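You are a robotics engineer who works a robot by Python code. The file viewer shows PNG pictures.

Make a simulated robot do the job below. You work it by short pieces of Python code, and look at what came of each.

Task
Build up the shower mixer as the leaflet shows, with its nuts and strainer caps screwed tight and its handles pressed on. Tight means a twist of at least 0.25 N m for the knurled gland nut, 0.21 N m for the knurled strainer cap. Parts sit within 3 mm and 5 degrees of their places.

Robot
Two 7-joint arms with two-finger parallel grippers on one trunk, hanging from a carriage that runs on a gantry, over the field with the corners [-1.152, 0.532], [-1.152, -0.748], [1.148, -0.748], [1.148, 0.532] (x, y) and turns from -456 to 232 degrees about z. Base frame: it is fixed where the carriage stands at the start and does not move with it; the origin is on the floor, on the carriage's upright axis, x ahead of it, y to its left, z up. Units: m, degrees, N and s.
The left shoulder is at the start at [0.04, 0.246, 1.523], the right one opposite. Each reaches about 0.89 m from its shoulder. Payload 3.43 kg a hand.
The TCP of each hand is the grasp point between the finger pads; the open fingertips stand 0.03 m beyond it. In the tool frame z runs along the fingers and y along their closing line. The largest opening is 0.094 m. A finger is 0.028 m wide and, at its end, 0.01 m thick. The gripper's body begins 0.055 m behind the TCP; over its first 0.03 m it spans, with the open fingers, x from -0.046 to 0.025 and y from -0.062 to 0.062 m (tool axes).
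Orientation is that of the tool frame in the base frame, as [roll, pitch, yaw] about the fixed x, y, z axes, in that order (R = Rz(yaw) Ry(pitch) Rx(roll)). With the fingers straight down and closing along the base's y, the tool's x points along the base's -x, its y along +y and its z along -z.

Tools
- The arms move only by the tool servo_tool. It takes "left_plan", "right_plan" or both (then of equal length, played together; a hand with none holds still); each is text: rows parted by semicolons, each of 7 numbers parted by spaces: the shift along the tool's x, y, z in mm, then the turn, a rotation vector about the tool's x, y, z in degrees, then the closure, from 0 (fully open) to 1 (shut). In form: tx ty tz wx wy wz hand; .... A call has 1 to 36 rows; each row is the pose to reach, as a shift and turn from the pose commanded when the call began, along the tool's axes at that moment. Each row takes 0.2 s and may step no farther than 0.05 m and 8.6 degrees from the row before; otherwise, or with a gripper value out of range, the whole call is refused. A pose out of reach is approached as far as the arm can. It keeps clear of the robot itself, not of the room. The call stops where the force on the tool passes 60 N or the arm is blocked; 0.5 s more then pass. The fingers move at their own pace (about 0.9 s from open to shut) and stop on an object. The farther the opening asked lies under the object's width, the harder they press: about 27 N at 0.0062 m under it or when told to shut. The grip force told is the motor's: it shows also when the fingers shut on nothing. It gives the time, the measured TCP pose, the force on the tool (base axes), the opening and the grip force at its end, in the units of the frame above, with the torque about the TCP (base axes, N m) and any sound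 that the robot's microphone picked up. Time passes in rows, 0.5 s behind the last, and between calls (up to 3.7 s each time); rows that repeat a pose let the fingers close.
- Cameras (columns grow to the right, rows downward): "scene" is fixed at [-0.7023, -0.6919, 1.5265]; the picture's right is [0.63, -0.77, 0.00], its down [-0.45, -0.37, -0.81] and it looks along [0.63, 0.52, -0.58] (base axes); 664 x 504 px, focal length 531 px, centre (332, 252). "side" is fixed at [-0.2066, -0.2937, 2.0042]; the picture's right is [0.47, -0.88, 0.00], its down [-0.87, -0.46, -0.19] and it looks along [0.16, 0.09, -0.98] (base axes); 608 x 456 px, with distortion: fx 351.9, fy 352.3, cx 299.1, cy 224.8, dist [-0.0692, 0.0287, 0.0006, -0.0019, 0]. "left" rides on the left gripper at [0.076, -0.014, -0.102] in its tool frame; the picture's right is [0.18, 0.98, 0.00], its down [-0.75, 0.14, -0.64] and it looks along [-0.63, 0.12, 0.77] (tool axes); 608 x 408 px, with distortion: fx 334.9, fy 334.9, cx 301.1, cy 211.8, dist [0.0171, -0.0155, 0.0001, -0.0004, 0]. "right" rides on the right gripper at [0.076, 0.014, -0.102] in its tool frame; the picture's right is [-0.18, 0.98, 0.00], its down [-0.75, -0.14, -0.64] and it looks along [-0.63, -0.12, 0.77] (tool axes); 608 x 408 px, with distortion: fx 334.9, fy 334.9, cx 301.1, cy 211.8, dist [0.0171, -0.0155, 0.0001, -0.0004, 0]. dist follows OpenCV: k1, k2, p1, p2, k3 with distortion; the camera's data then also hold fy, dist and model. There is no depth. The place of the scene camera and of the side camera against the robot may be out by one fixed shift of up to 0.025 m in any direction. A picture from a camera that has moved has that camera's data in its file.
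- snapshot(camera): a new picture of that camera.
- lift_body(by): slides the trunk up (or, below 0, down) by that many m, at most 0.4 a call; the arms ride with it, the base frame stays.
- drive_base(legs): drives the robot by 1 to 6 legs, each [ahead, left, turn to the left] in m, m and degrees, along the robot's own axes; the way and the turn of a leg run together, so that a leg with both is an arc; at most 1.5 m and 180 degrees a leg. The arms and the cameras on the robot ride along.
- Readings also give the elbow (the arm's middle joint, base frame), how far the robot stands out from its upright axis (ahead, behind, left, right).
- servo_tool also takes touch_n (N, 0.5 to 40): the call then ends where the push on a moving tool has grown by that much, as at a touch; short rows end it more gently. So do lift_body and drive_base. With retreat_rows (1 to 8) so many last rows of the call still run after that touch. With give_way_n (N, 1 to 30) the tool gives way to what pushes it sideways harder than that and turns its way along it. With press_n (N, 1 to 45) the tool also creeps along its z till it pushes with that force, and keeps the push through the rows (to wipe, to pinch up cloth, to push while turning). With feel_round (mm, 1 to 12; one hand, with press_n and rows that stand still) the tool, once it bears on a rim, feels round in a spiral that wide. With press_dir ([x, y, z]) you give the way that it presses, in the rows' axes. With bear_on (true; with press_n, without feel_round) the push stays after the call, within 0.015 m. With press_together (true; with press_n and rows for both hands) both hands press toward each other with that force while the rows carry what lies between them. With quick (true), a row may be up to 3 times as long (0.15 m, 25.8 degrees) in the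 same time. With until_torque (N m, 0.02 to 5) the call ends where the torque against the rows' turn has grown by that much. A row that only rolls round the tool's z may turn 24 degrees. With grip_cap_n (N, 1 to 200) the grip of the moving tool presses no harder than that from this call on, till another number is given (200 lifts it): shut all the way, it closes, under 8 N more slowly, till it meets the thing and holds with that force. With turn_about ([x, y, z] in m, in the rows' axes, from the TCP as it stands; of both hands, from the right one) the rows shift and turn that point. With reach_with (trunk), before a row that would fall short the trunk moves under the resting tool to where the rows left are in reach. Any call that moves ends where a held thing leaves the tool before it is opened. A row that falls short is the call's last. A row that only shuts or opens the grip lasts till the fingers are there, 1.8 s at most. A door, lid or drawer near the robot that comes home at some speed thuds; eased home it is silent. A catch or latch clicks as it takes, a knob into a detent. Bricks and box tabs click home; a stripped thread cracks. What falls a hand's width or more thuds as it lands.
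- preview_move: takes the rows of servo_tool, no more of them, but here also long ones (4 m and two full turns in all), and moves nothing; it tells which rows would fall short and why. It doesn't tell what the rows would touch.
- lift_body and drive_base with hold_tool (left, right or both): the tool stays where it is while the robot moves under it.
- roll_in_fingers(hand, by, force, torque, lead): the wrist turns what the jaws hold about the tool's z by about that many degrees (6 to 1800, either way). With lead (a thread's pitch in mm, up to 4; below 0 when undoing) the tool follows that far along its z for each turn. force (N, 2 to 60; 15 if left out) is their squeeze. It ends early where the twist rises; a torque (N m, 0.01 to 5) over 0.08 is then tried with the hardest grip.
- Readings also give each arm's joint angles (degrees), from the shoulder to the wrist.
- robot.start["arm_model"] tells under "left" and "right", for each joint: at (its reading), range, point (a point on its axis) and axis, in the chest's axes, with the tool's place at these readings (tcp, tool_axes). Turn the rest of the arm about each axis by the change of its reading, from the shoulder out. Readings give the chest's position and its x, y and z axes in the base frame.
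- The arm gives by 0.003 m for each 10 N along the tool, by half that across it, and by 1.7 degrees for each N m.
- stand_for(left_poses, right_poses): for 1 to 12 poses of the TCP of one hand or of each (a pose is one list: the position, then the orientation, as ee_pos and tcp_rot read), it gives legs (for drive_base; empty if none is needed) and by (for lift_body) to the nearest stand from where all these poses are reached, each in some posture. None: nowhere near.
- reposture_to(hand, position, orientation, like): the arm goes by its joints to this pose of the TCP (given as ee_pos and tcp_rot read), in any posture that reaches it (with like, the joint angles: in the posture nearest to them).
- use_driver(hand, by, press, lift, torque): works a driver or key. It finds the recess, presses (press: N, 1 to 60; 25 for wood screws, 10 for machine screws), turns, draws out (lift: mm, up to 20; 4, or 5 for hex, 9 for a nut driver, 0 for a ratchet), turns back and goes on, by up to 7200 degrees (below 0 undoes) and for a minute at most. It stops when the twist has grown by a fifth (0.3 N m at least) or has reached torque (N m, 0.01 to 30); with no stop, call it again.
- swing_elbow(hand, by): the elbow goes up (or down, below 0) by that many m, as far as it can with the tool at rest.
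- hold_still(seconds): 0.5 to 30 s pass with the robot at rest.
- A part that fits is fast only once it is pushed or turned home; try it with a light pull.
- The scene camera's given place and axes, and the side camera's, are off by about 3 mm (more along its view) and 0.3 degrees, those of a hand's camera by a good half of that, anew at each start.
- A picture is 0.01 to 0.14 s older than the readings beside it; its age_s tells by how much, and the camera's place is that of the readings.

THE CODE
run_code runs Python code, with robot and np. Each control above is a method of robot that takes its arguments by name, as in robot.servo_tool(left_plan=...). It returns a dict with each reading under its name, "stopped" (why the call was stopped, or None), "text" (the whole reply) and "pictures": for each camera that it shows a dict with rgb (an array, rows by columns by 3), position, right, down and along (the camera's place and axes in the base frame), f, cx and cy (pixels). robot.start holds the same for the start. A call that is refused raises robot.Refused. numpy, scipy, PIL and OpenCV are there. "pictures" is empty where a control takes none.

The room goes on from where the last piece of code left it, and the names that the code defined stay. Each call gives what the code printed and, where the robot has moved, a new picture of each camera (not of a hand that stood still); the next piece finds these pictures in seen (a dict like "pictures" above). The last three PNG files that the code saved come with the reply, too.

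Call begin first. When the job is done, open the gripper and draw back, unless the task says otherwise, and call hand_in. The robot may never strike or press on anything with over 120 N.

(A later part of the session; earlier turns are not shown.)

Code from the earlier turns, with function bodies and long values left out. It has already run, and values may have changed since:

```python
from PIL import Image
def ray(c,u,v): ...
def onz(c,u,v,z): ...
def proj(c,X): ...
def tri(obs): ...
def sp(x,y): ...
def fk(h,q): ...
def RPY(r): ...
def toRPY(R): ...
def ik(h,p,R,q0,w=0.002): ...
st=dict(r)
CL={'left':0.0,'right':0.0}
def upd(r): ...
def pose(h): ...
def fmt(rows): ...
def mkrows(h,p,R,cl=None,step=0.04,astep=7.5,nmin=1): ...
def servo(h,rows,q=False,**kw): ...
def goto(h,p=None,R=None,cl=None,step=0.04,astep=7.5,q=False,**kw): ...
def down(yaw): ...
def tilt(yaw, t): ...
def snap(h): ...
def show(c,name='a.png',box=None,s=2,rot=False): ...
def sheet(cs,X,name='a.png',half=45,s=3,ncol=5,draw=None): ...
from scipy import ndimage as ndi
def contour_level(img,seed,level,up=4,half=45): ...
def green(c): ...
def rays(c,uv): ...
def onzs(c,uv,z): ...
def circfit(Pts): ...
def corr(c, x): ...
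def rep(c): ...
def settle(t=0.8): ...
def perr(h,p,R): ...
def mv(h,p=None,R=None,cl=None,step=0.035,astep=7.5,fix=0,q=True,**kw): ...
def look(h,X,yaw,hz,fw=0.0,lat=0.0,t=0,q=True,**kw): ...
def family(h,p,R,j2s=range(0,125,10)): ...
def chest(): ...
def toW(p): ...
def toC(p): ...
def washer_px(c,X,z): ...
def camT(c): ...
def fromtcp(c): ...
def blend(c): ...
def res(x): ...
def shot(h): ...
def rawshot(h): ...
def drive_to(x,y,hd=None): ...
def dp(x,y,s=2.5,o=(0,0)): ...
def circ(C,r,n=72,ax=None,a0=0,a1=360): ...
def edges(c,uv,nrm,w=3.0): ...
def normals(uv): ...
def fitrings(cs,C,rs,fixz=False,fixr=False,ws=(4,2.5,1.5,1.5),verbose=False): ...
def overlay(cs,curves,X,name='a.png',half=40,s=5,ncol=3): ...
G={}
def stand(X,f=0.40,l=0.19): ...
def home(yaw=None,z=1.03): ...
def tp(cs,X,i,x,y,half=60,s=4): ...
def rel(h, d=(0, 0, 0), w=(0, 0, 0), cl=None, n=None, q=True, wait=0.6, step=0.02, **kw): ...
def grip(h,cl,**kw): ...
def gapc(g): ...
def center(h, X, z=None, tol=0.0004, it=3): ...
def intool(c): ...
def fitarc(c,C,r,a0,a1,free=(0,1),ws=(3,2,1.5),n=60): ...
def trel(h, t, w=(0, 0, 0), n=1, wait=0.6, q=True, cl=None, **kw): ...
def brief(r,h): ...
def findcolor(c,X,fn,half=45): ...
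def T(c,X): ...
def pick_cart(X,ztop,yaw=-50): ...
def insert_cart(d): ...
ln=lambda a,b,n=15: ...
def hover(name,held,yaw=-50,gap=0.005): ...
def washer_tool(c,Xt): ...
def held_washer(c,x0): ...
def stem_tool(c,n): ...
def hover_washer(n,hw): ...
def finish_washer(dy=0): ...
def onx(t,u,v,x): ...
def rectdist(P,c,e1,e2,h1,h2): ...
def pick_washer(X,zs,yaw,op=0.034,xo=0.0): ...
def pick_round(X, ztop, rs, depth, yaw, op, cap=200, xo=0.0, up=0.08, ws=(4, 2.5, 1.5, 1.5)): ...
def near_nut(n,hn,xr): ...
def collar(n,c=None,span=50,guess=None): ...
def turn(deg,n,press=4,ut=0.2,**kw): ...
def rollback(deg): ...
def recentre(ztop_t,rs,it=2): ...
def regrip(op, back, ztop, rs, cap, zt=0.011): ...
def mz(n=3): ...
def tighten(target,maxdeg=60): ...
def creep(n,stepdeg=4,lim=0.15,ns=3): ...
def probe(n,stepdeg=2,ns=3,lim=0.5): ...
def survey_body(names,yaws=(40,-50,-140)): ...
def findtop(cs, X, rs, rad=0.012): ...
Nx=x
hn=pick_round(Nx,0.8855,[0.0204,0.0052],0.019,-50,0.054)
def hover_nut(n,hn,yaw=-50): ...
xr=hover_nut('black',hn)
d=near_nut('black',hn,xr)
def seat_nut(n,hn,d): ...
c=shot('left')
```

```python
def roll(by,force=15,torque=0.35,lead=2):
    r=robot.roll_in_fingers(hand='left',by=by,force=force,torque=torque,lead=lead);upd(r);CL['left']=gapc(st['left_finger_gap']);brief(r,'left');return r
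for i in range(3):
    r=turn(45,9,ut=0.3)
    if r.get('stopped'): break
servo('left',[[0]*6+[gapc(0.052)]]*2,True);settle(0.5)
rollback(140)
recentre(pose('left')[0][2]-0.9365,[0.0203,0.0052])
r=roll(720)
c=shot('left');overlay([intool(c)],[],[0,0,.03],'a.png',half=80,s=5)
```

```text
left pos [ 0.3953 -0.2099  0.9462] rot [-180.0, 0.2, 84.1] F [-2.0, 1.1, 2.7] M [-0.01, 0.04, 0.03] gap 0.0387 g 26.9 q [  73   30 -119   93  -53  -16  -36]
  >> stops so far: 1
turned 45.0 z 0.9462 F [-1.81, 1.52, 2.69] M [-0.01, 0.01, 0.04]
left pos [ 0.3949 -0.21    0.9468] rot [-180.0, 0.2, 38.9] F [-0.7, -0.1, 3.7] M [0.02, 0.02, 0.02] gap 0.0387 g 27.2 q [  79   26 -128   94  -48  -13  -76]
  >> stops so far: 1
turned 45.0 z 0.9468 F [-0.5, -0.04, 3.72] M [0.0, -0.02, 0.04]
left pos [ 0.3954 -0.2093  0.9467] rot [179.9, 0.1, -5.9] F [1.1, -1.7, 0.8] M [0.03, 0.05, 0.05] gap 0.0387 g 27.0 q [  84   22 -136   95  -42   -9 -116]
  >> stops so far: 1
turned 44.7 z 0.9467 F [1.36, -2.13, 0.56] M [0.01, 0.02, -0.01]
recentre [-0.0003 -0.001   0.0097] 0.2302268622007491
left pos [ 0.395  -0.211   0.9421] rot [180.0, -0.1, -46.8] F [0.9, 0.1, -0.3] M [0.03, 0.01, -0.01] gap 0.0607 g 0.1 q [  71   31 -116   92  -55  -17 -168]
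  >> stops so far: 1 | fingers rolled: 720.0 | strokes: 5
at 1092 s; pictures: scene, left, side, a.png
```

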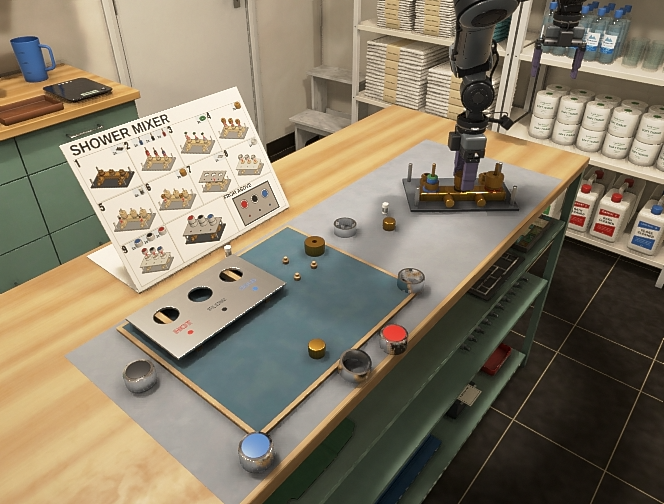

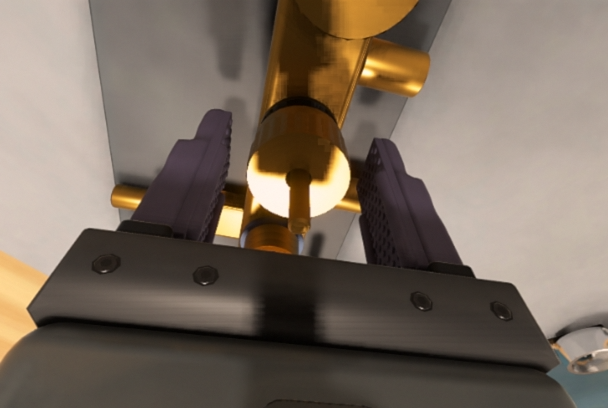

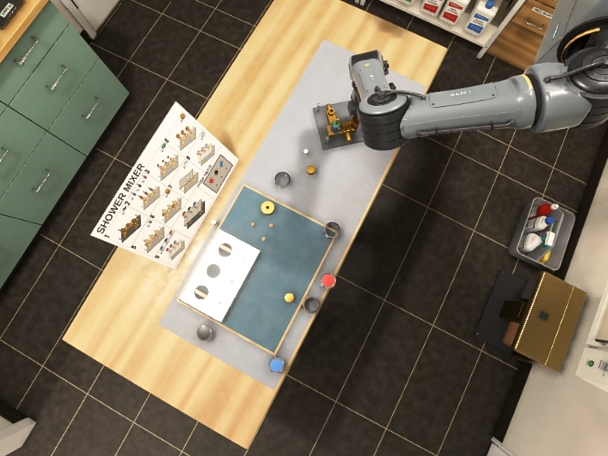

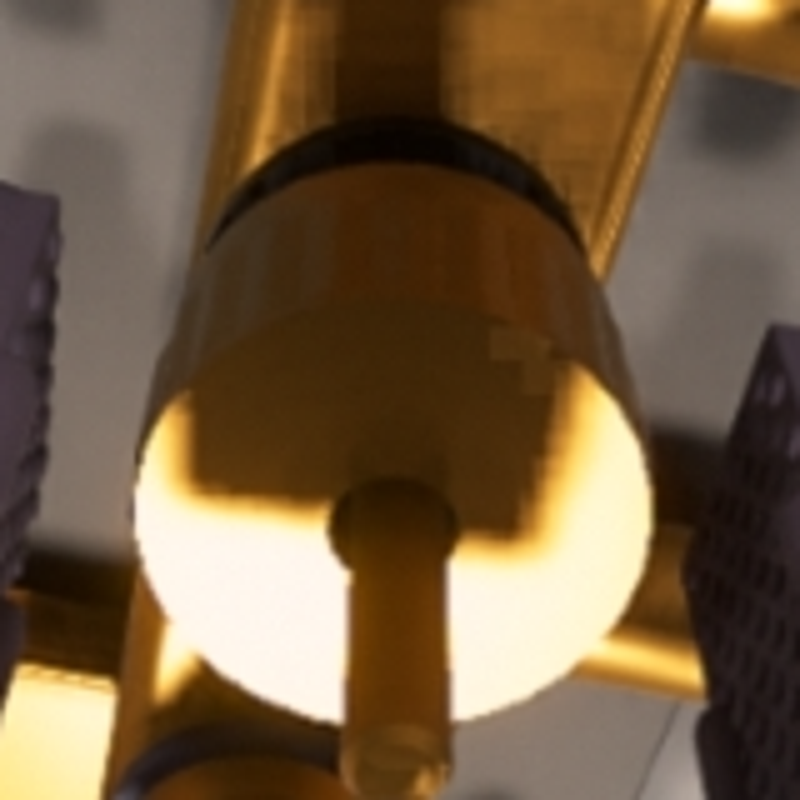

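```python
rollback(180)
recentre(pose('left')[0][2]-0.9325,[0.0203,0.0052])
r=roll(540,force=20)
c=shot('left');overlay([intool(c)],[],[0,0,.03],'a.png',half=80,s=5)
```

```text
recentre [ 0.0005 -0.0007  0.009 ] 0.22979578669397613
left pos [ 0.3942 -0.2106  0.9412] rot [-180.0, 0.6, 153.6] F [0.4, -0.7, 0.3] M [0.0, 0.0, 0.0] gap 0.0583 g 0.0 q [ 43  34 -72  88 -75 -37  15]
  >> stops so far: 1 | fingers rolled: 220.0 | strokes: 5 | stopped: the twist at the wrist rose to the torque asked for | STOPPED: the twist at the wrist rose to the torque asked for
at 1139 s; pictures: scene, left, side, a.png
```

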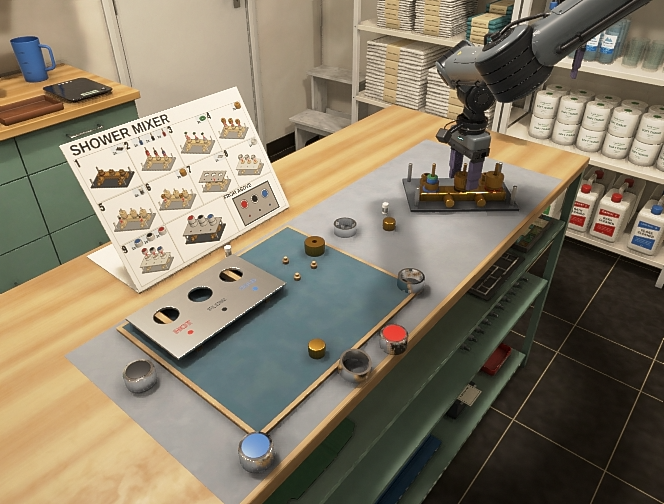

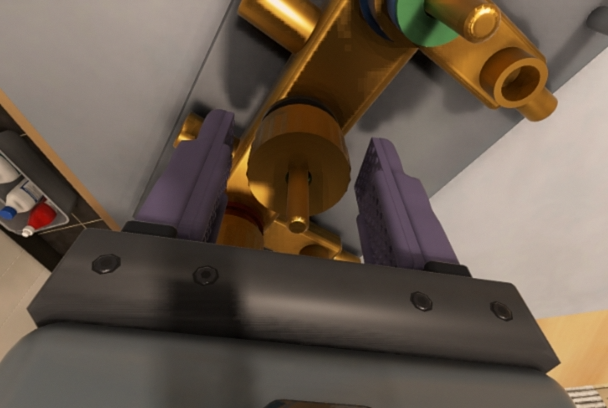

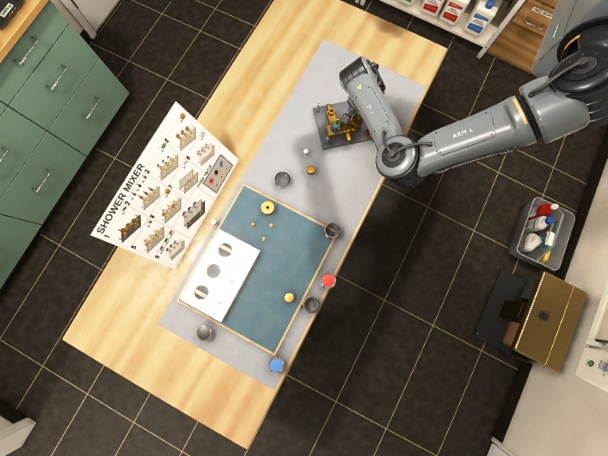

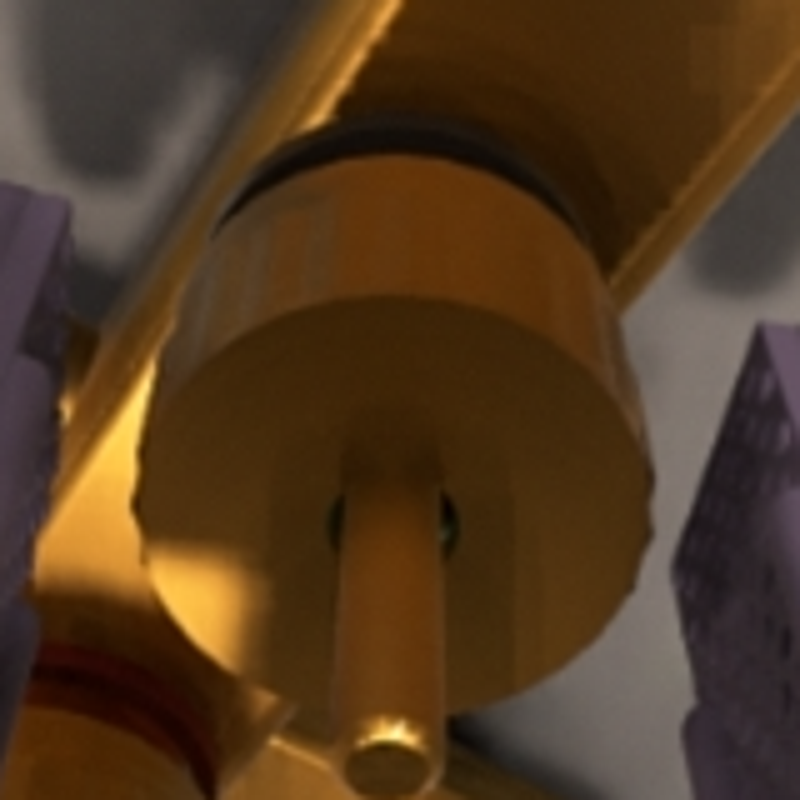

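```python
def fixpost():
    for i in range(3):
        if st['left_joint angles'][2]>-100:
            upd(robot.swing_elbow(hand='left',by=0.05));settle()
fixpost()
mv('left',None,down(round(st['left_tcp_rot'][2])-180))
recentre(pose('left')[0][2]-0.931,[0.0203,0.0052])
grip('left',1.0,grip_cap_n=200);print(mz(3));brief(st,'left')
probe(8,stepdeg=1,lim=0.42)
```

```text
recentre [ 0.0005 -0.0002  0.0107] 0.18806025225550066
gap 0.0387 force 27.1 [0.06, 0.23, -0.16]
(-0.0033333333333333344, [-0.05, 0.03, 0.01])
left pos [ 0.3936 -0.2103  0.9415] rot [179.9, 0.1, 154.2] F [-0.1, 0.8, 0.4] M [-0.02, 0.03, 0.01] gap 0.0387 g 26.8 q [  70   31 -115   92  -55  -18   32]
  >> stops so far: 1
153.2 0.2 [0.12, 0.13, -0.02] [-0.1, -0.08] 0.0387 []
152.2 0.33 [0.16, 0.03, 0.09] [0.28, 0.14] 0.0387 []
151.1 0.15 [0.0, 0.04, 0.06] [0.03, -0.23] 0.0387 []
150.1 0.34 [0.16, 0.17, 0.12] [-0.33, 0.08] 0.0387 []
149.2 0.25 [-0.01, 0.01, -0.1] [0.38, -0.08] 0.0387 []
148.2 0.14 [0.01, 0.01, 0.07] [0.14, -0.39] 0.0387 []
147.3 0.19 [0.09, -0.1, 0.13] [-0.25, 0.32] 0.0387 []
146.2 0.38 [0.21, 0.07, -0.03] [0.24, -0.34] 0.0387 []
[0.2475 0.0925 0.045  0.04  ]
at 1167 s; pictures: scene, left, side
```

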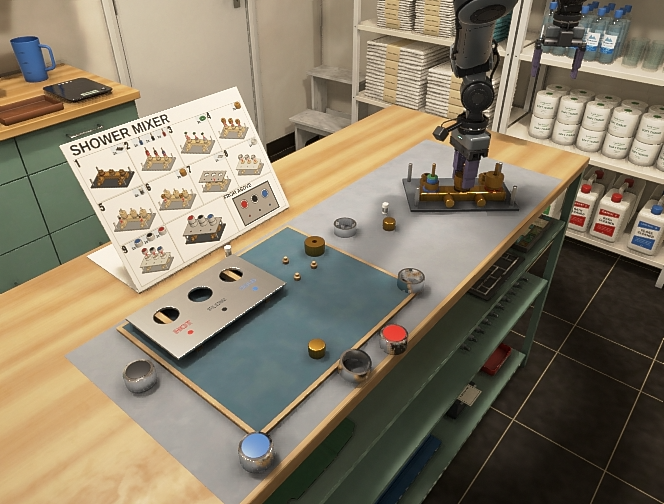

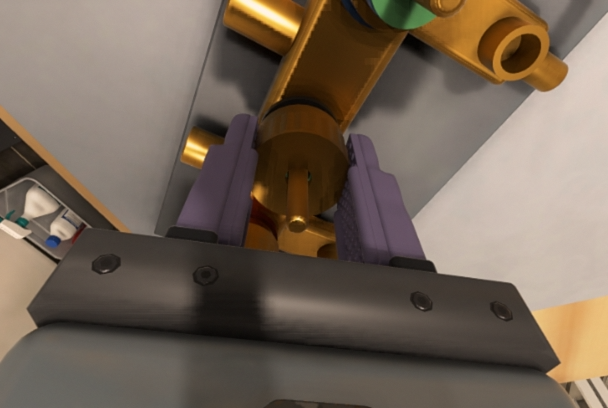

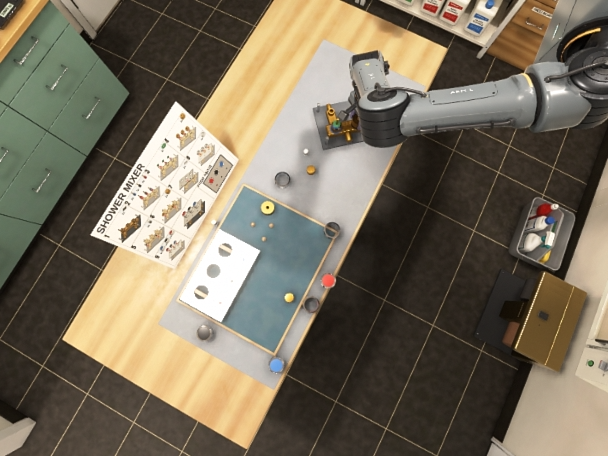

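```python
LOG=[]
def upd(r):
    for k,v in r.items():
        if k not in('pictures',): st[k]=v
    known=('time','left_','right_','trunk travel','robot x','stands out','chest ','left joints allow','right joints allow','stops so far','stopped','fingers rolled','strokes')
    for l in r['text'].split('\n'):
        if l.strip() and not l.startswith(known): LOG.append((r.get('time'),l));print('!!',l)
    return r
def tap(deg,op=0.046,ns=2):
    servo('left',[[0]*6+[gapc(op)]]*2,True);settle(0.5)
    r=servo('left',[[0]*6+[1.0],[0]*6+[1.0]]+[[0,0,0,0,0,deg*i/2,1.0] for i in (1,2)],True);m0=st['left_moment']
    m,v=mz(ns);print(st['left_tcp_rot'][2],m0,v,st['left_finger_gap'])
    return m0[2],v
for i in range(3): tap(2)
```

```text
144.1 [-0.28, 0.09, 0.46] [0.23, 0.14] 0.0387
142.2 [0.36, -0.28, 0.27] [0.03, 0.06] 0.0385
140.0 [-0.29, 0.16, 0.55] [0.27, 0.0] 0.0385
at 1179 s; pictures: scene, left, side
```

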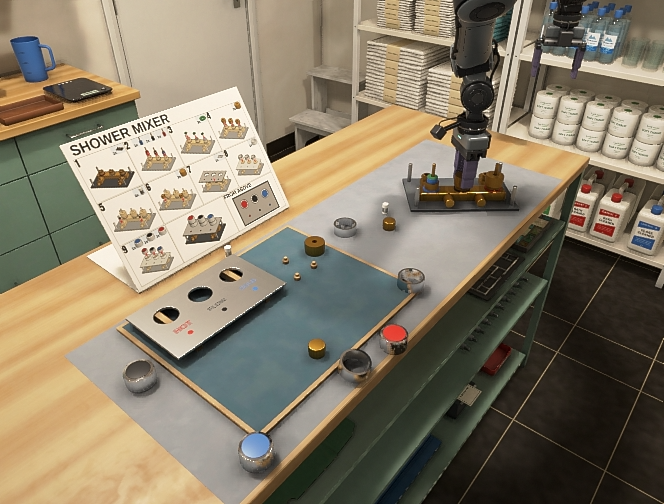

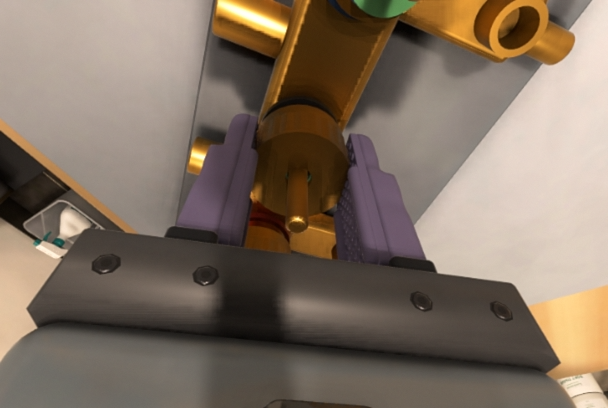

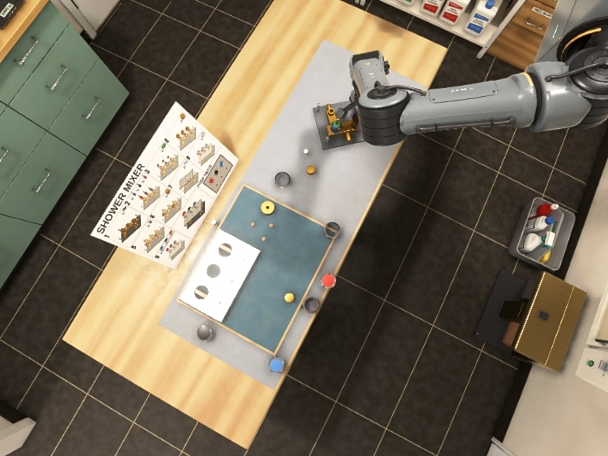

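```python
probe(10,stepdeg=2,ns=2,lim=0.5)
```

```text
138.2 0.36 [0.07, 0.23] [-0.34, 0.33] 0.0385 []
136.1 0.56 [0.01, -0.04] [-0.09, 0.42] 0.0385 []
134.0 0.57 [0.16, -0.09] [0.19, -0.23] 0.0385 []
132.1 0.56 [0.27, -0.07] [0.2, -0.28] 0.0385 []
130.1 0.35 [0.4, 0.11] [0.28, -0.5] 0.0385 []
128.1 0.36 [0.36, -0.05] [0.21, -0.38] 0.0385 []
126.1 0.18 [0.15, 0.08] [0.2, -0.52] 0.0385 []
124.1 0.68 [0.01, 0.32] [-0.09, 0.33] 0.0385 []
122.1 0.59 [0.31, -0.1] [0.08, -0.26] 0.0385 []
120.0 0.36 [0.38, -0.06] [-0.16, 0.32] 0.0385 []
[0.457 0.212 0.033]
at 1197 s; pictures: scene, left, side
```

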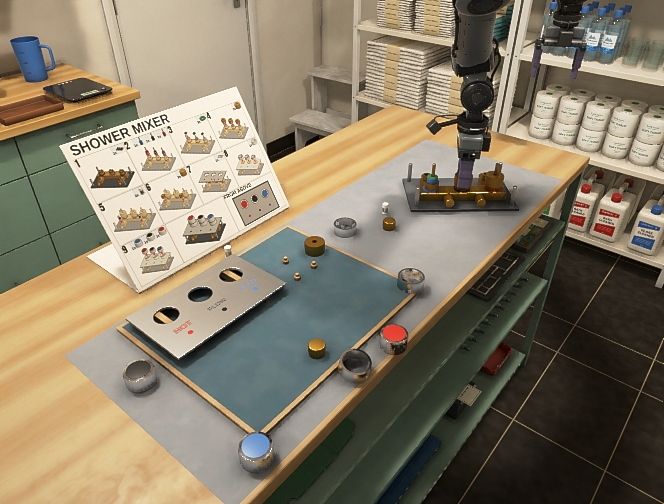

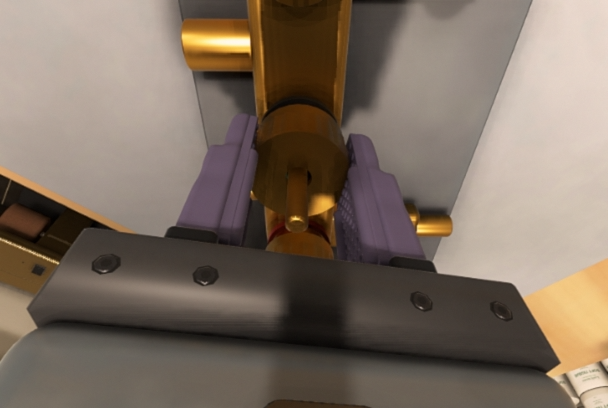

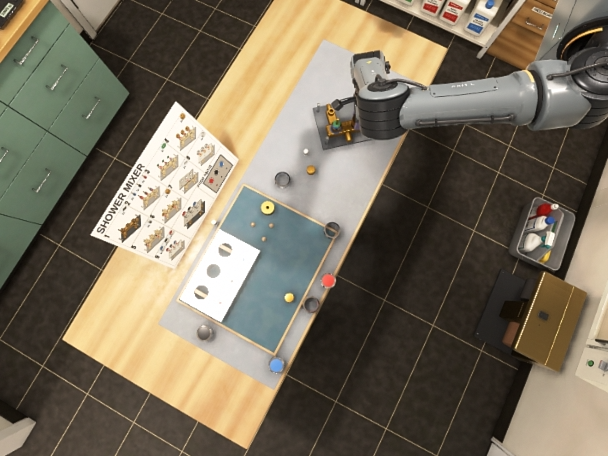

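```python
def unwrap(c,ztop_t,r=0.0205,h=(0.003,0.020)):
    t=intool(c);x,e=fitrings([t],[0.0003,-.0008,ztop_t],[r-.0002],fixz=True,fixr=True)
    a=np.radians(np.arange(-60,60,0.125));zs=np.linspace(h[0],h[1],30)
    Pp=np.array([[x[0]+r*np.cos(k),x[1]+r*np.sin(k),ztop_t+z] for z in zs for k in a])
    uv=proj(t,Pp);g=c['rgb'].astype(np.float32).sum(-1)
    return ndi.map_coordinates(g,[uv[:,1],uv[:,0]],order=3).reshape(len(zs),-1).mean(0)
U=[]
for i in range(4):
    c=shot('left');U.append(unwrap(c,pose('left')[0][2]-0.931));print(st['left_tcp_rot'][2])
    if i<3: probe(1,stepdeg=2,ns=3)
def strips(U,name='a.png'):
    A=[]
    for u in U:
        v=u/ndi.gaussian_filter1d(u,60);A.append(np.tile(np.clip((v-1)*900+128,0,255),(60,1)))
    Image.fromarray(np.vstack(A).astype(np.uint8)).save(name)
strips(U)
```

```text
120.0
118.1 0.72 [0.07, 0.31, -0.07] [0.01, -0.26] 0.0385 []
[ 0.72  0.07  0.31 -0.07]
118.1
116.1 0.66 [0.18, -0.09, 0.18] [-0.11, 0.58] 0.0385 []
[ 0.66  0.18 -0.09  0.18]
116.1
114.1 0.36 [0.32, 0.29, -0.1] [0.0, -0.31] 0.0385 []
[ 0.36  0.32  0.29 -0.1 ]
114.1
at 1203 s; pictures: scene, left, side, a.png
```

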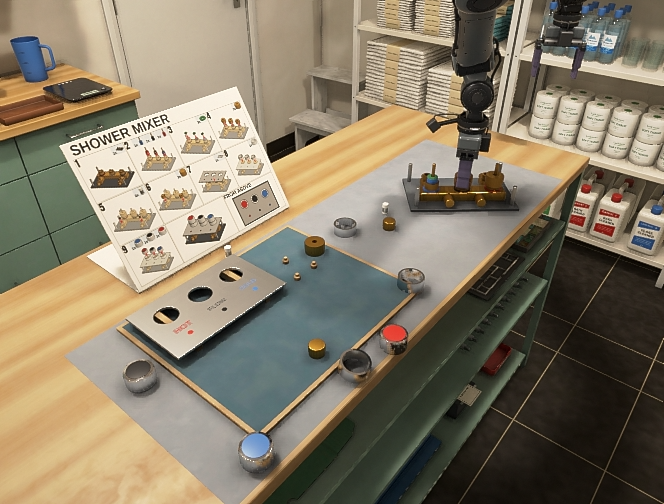

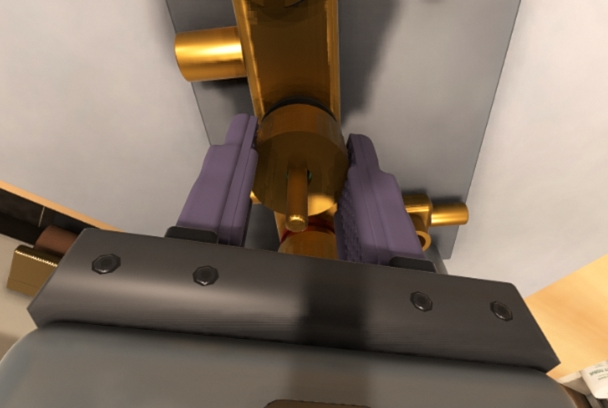

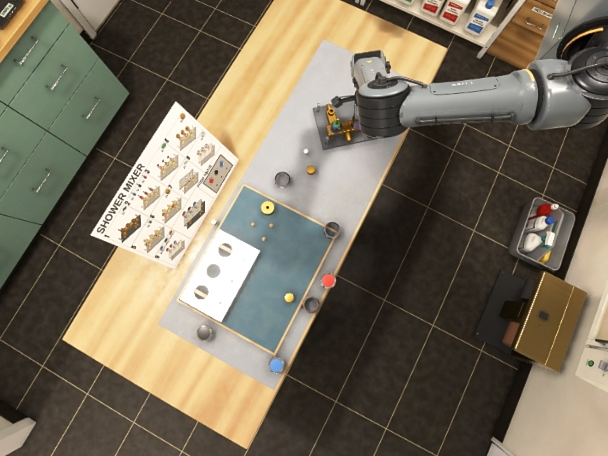

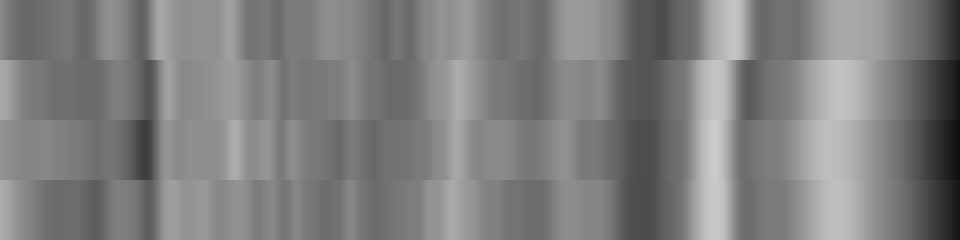

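```python
def snug(n,stepdeg=3,lim=0.2,ns=5):
    g0=st['left_finger_gap'];hist=[]
    for k in range(n):
        r=servo('left',[[0,0,0,0,0,stepdeg*i/4,1.0] for i in range(1,5)],True);m0=st['left_moment'][2]
        m,v=mz(ns);hist.append(np.mean(v[1:]));print(st['left_tcp_rot'][2],m0,v,round(hist[-1],2),st['left_finger_gap'])
        if np.mean(hist[-2:])>lim or st['left_finger_gap']>g0+0.0006: break
snug(18)
```

```text
111.2 0.57 [0.17, -0.03, -0.11, 0.1, 0.26] 0.06 0.0385
108.2 0.77 [0.45, 0.31, 0.07, -0.1, -0.06] 0.06 0.0385
105.2 0.7 [0.3, 0.14, 0.07, 0.05, -0.11] 0.04 0.0385
102.2 0.62 [0.37, 0.02, -0.03, 0.0, 0.03] 0.0 0.0385
99.2 0.66 [0.26, 0.03, 0.02, -0.04, -0.03] -0.0 0.0385
96.2 0.78 [0.48, 0.34, 0.21, 0.01, 0.13] 0.17 0.0385
93.1 0.73 [0.36, 0.47, 0.21, 0.19, 0.16] 0.26 0.0385
at 1228 s; pictures: scene, left, side
```

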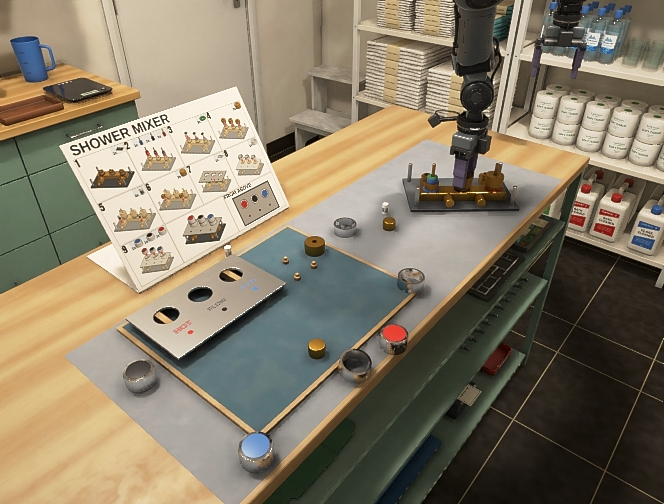

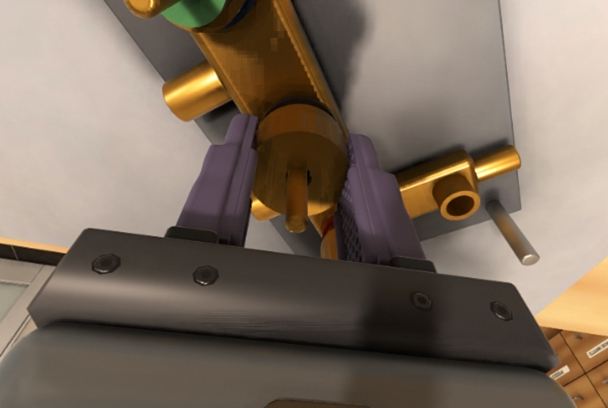

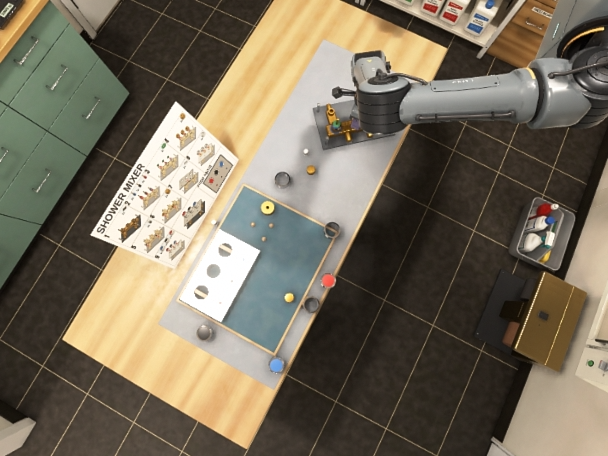

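```python
grip('left',gapc(0.06));rel('left',[0,0,0.075])
grip('left',0.0)
cs=survey_body(['red','black','blue'],(-140,-50,40))
for n in('red','black'):
    x,e=fitrings(cs,[*G[n][:2],0.930],[0.0206]);print('nut',x,e)
show(cs[2],'a.png',box=(0,0,608,260),s=2.5)
home(-50,1.04)
N1=np.array([-0.002,-0.081,0.893])
stand(N1,l=0.2)
V=[look('left',N1,yaw,.10,0.0) for yaw in (30,-50)]
x,e=findtop(V,N1,[0.0206,0.0052]);print(x,e);Nx=x
overlay(V,[circ(x[:3],x[3],48),circ(x[:3],x[4],16)],N1,'c.png',half=90,s=3)
```

```text
gap 0.0598 force 0.1 [-0.03, -0.18, 0.2]
gap 0.0937 force 0.0 [0.37, -0.17, 0.38]
red tip [ 0.4434 -0.2684  0.9587  0.0027] 0.20717532528223184 was [ 0.4435 -0.2673  0.9603]
black tip [ 0.3933 -0.2105  0.9607  0.0035] 0.23092154993192174 was [ 0.395  -0.2116  0.9583]
blue tip [ 0.3453 -0.1544  0.9594  0.0031] 0.2807451740755593 was [ 0.3455 -0.1541  0.9589]
nut [ 0.443  -0.268   0.9299  0.021 ] 0.2033767342185054
nut [ 0.3942 -0.2109  0.9298  0.0211] 0.2108769113974156
at [0.1923, -0.4761, 90.4]
[-0.004  -0.0819  0.893   0.0206  0.0052] 0.25291147806686554
at 1258 s; pictures: scene, right, left, side, a.png, c.png
```

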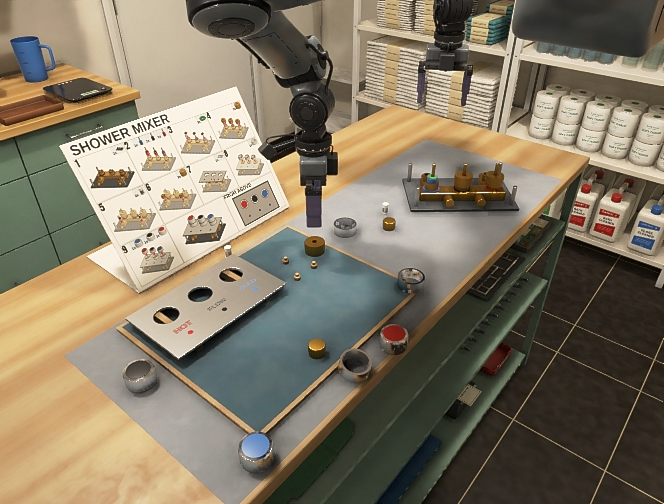

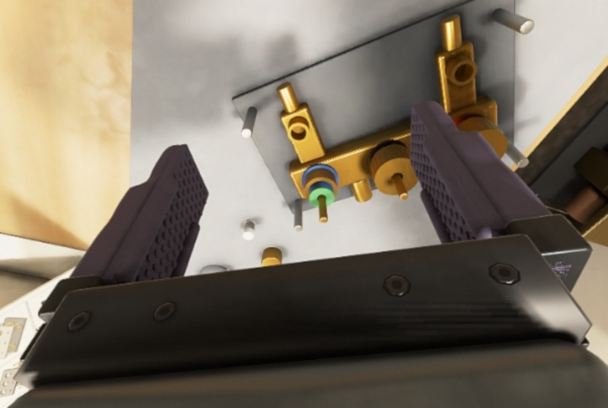

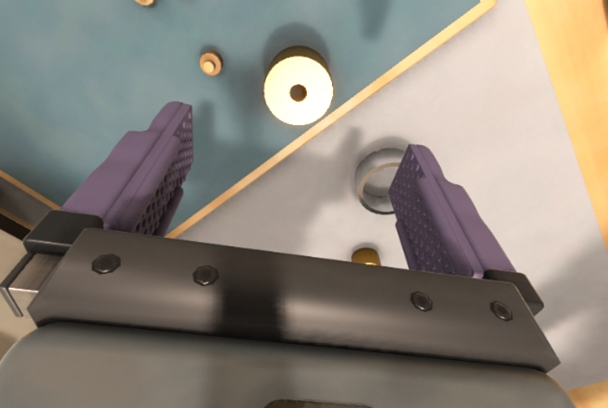

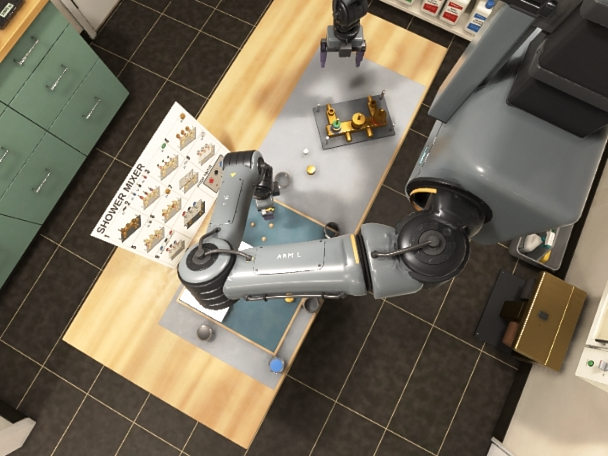

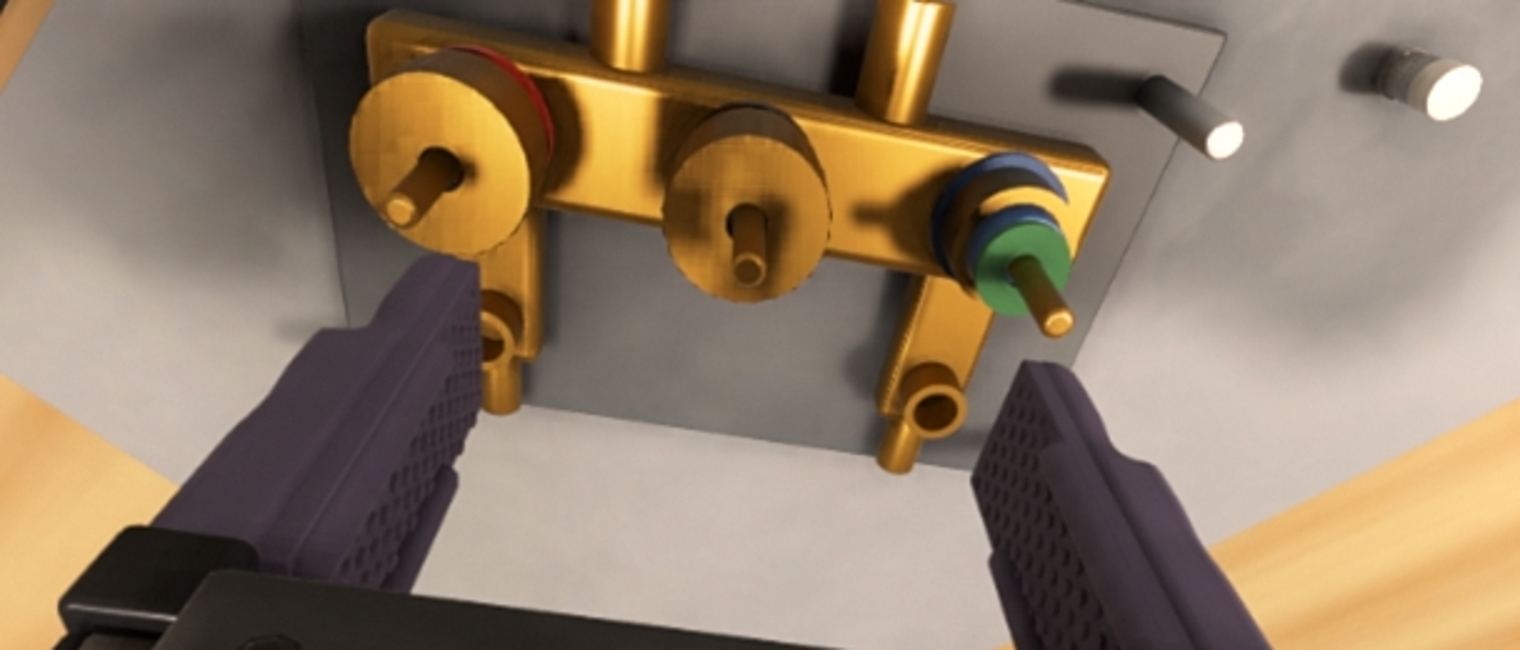

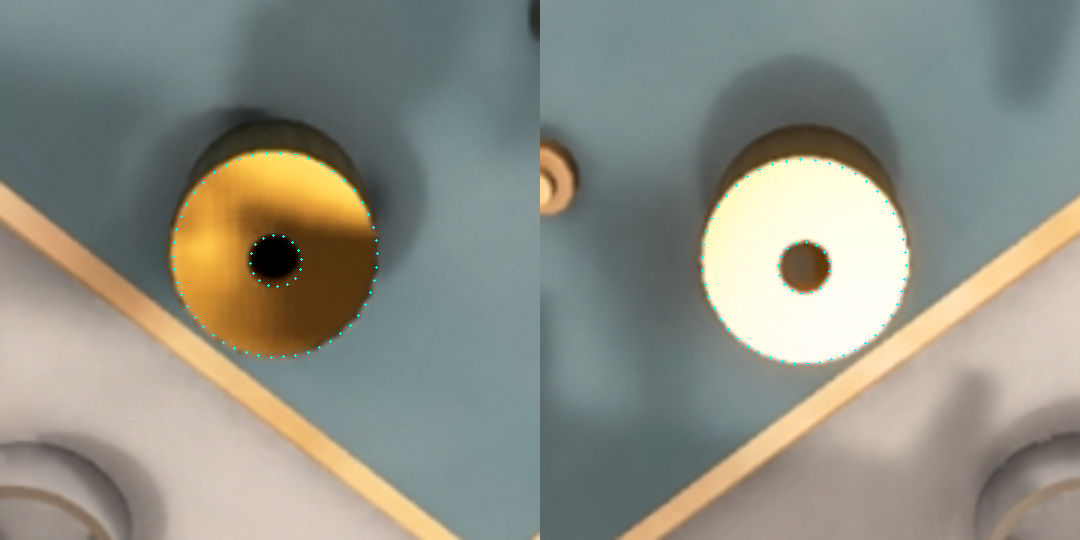

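```python
hn=pick_round(Nx,0.893,[0.0204,0.0052],0.019,0,0.054)
home(-50,1.04)
stand(G['blue'],l=0.17)
xr=hover_nut('blue',hn)
d=near_nut('blue',hn,xr);print(d,collar('blue')[0])
```

```text
top in tool [-0.0003 -0.0011  0.0456  0.0204  0.0052] 0.2264215555414814
[ 0.     -0.0009  0.0089  0.0204  0.0052] 0.1291118152830525 [-0.0047 -0.081   0.9019]
gap 0.0408 force 26.9 [-0.01, 0.17, -0.34]
held [ 0.0001 -0.001   0.0089  0.0204  0.0052] 0.14624517792507777
at [0.5201, -0.5576, 90.0]
[-0.0001  0.0017  0.1238] [0.0005 0.0013 0.1238 0.017 ] 0.12122825719951984
[-0.0005 -0.0001  0.0647] [ 0.0001 -0.0011  0.0647  0.017 ] 0.010880748264586397
[ 0.0777 -0.0952 55.8517] [ 0.0006 -0.0011  0.0863  0.0195]
at 1282 s; pictures: scene, right, left, side, c.png, a.png
```

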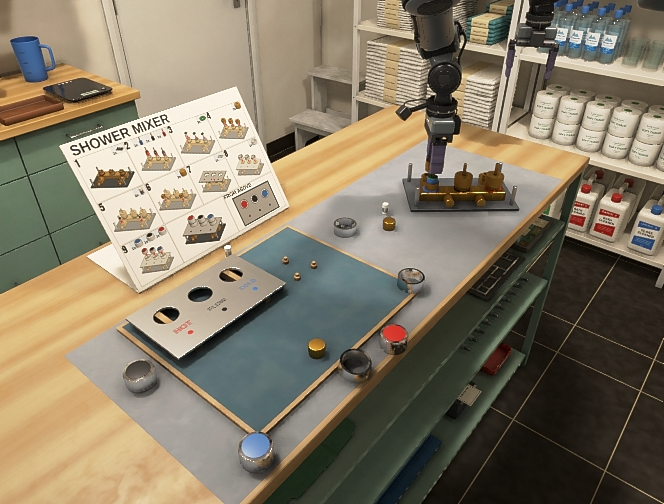

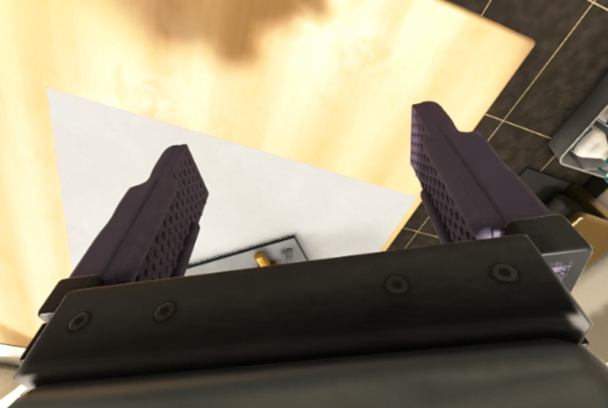

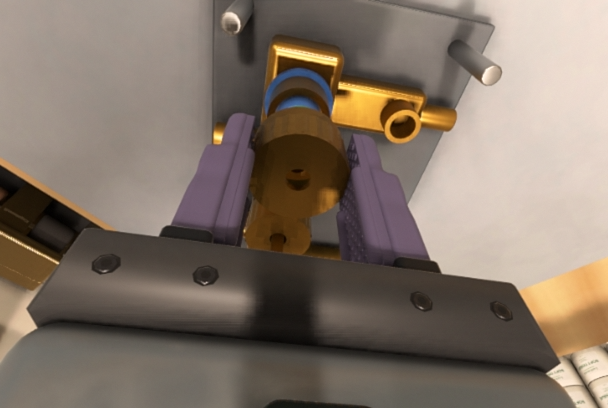

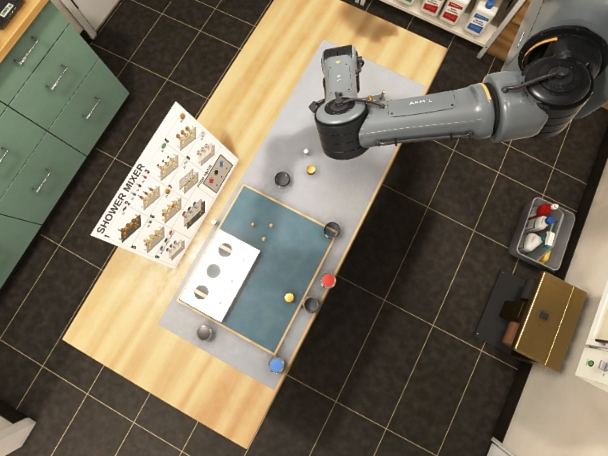

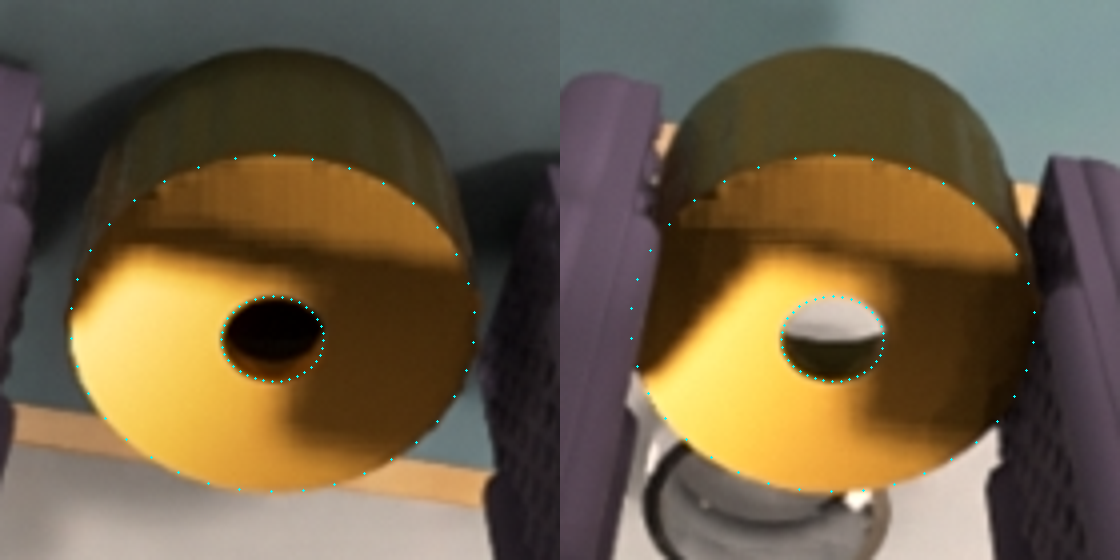

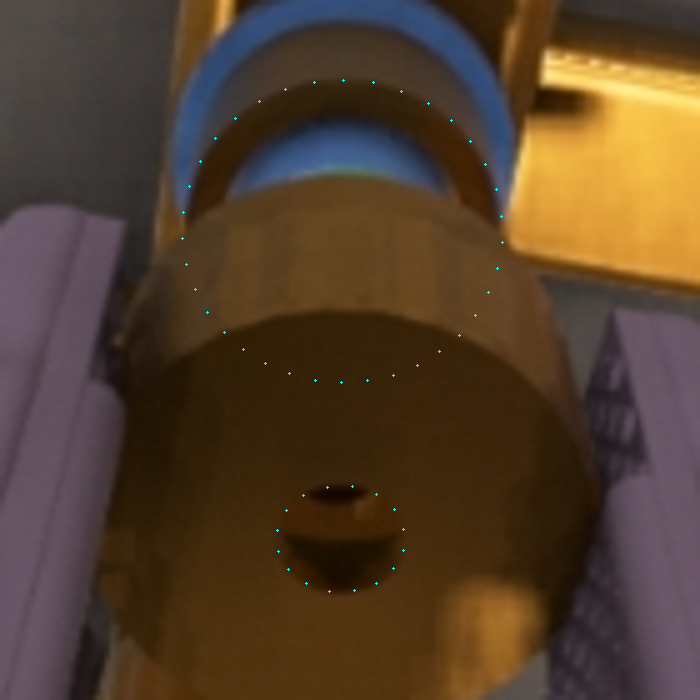

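```python
ok=seat_nut('blue',hn,[0.2,0,0])
if not ok and 0.939<st['left_ee_pos'][2]-hn[2]<0.945:
    r=servo('left',[[0,0,0,0,0,0,1.0]]*4,press_n=5,feel_round=2);settle()
    print('nut top',st['left_ee_pos'][2]-hn[2],st['left_mean force'])
c=shot('left');overlay([intool(c)],[],[0,0,.03],'a.png',half=80,s=5)
```

```text
nut top 0.950843263614502 [0.14, 0.32, -0.74]
offset [ 0.8435 -0.6577] 0.023410944961811987
offset [ 0.191  -0.7019] 0.06773453494867679
offset [-0.0241  0.4309] 0.03276992123211306
left pos [ 0.3459 -0.1524  0.9465] rot [179.9, -0.2, 130.0] F [-0.1, 0.6, 2.4] M [0.03, -0.01, -0.02] gap 0.0408 g 26.2 q [  71   32 -114   93  -56  -18   10]
  >> stops so far: 1
nut top 0.937643263614502 [-0.45, -0.62, 2.97]
[-0.0005 -0.0008  0.0526  0.0195] 0.018748996806044776
at 1294 s; pictures: scene, left, side, a.png
```

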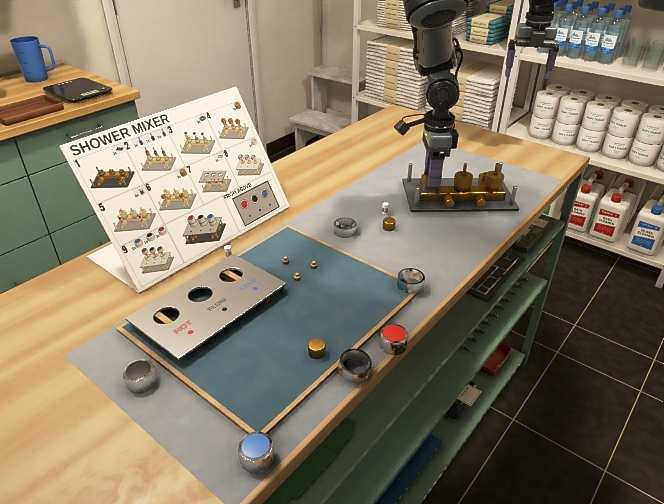

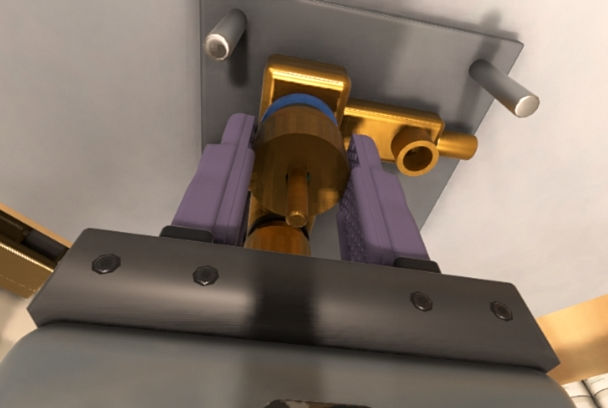

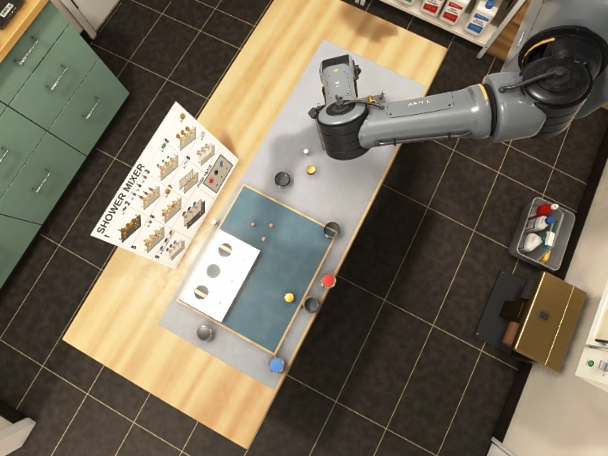

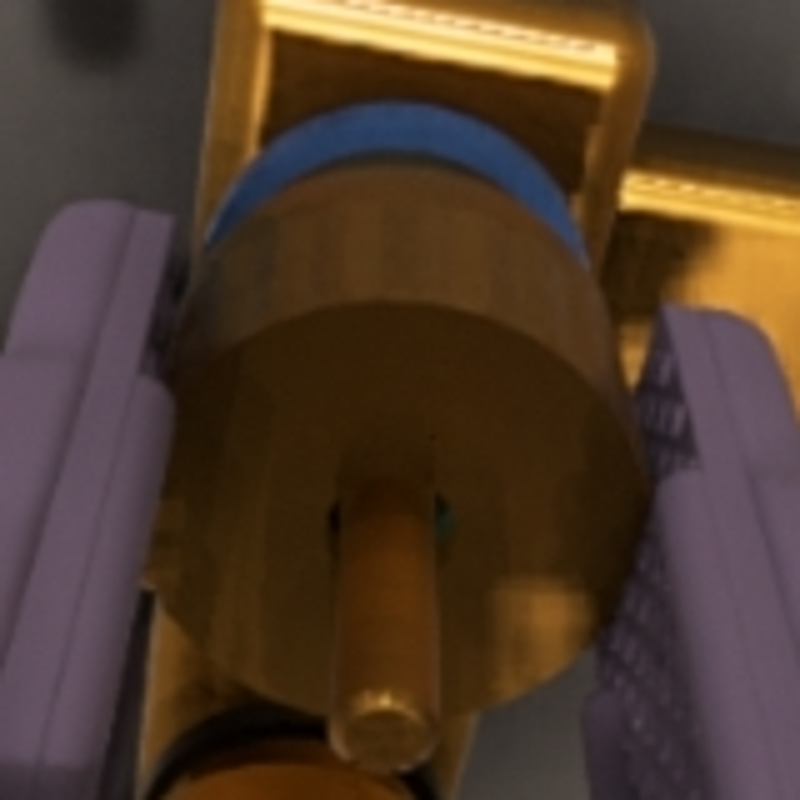

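```python
for i in range(3):
    r=turn(45,9,ut=0.3)
    if r.get('stopped'): break
servo('left',[[0]*6+[gapc(0.052)]]*2,True);settle(0.5)
rollback(140)
recentre(pose('left')[0][2]-0.9365,[0.0203,0.0052])
r=roll(720)
assert not r.get('stopped')
rollback(st['left_joint angles'][6]*-1+15)
recentre(pose('left')[0][2]-0.9325,[0.0203,0.0052])
r=roll(540,force=20)
c=shot('left');overlay([intool(c)],[],[0,0,.03],'a.png',half=80,s=5)
```

```text
left pos [ 0.3457 -0.1529  0.9447] rot [179.9, 0.0, 85.0] F [1.9, 0.0, 2.7] M [0.0, 0.07, 0.05] gap 0.0408 g 26.5 q [  76   29 -122   94  -51  -15  -32]
  >> stops so far: 1
turned 45.0 z 0.9447 F [1.81, 0.09, 3.16] M [-0.04, 0.07, 0.05]
left pos [ 0.3469 -0.1524  0.9453] rot [179.9, 0.0, 40.1] F [3.5, -0.4, 2.8] M [0.0, 0.06, 0.07] gap 0.0408 g 26.8 q [  81   25 -131   95  -46  -12  -72]
  >> stops so far: 1
turned 44.9 z 0.9453 F [2.63, -0.16, 3.5] M [0.03, 0.05, 0.05]
left pos [ 0.3466 -0.1536  0.9458] rot [179.8, -0.2, -5.0] F [4.6, -2.1, 4.9] M [0.02, 0.03, 0.05] gap 0.0408 g 26.6 q [  86   21 -140   96  -39   -8 -112]
  >> stops so far: 1
turned 45.2 z 0.9458 F [3.22, -1.62, 4.04] M [0.03, 0.09, 0.03]
recentre [ 0.0003 -0.0002  0.0084] 0.30704307275919207
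left pos [ 0.3463 -0.1542  0.9421] rot [-179.6, 0.1, -45.3] F [0.7, -0.3, 0.1] M [-0.01, 0.01, 0.0] gap 0.0615 g 0.0 q [  70   31 -115   93  -55  -19 -166]
  >> stops so far: 1 | fingers rolled: 720.0 | strokes: 5
recentre [ 0.0009 -0.0008  0.0093] 0.17450496335362095
left pos [ 0.3466 -0.154   0.9395] rot [-179.9, 0.0, 105.7] F [-0.1, 0.2, 0.0] M [0.0, -0.02, 0.02] gap 0.0606 g 0.0 q [ 49  34 -82  89 -71 -33 -28]
  >> stops so far: 1 | fingers rolled: 248.0 | strokes: 4 | stopped: the twist at the wrist rose to the torque asked for | STOPPED: the twist at the wrist rose to the torque asked for
at 1385 s; pictures: scene, left, side, a.png
```

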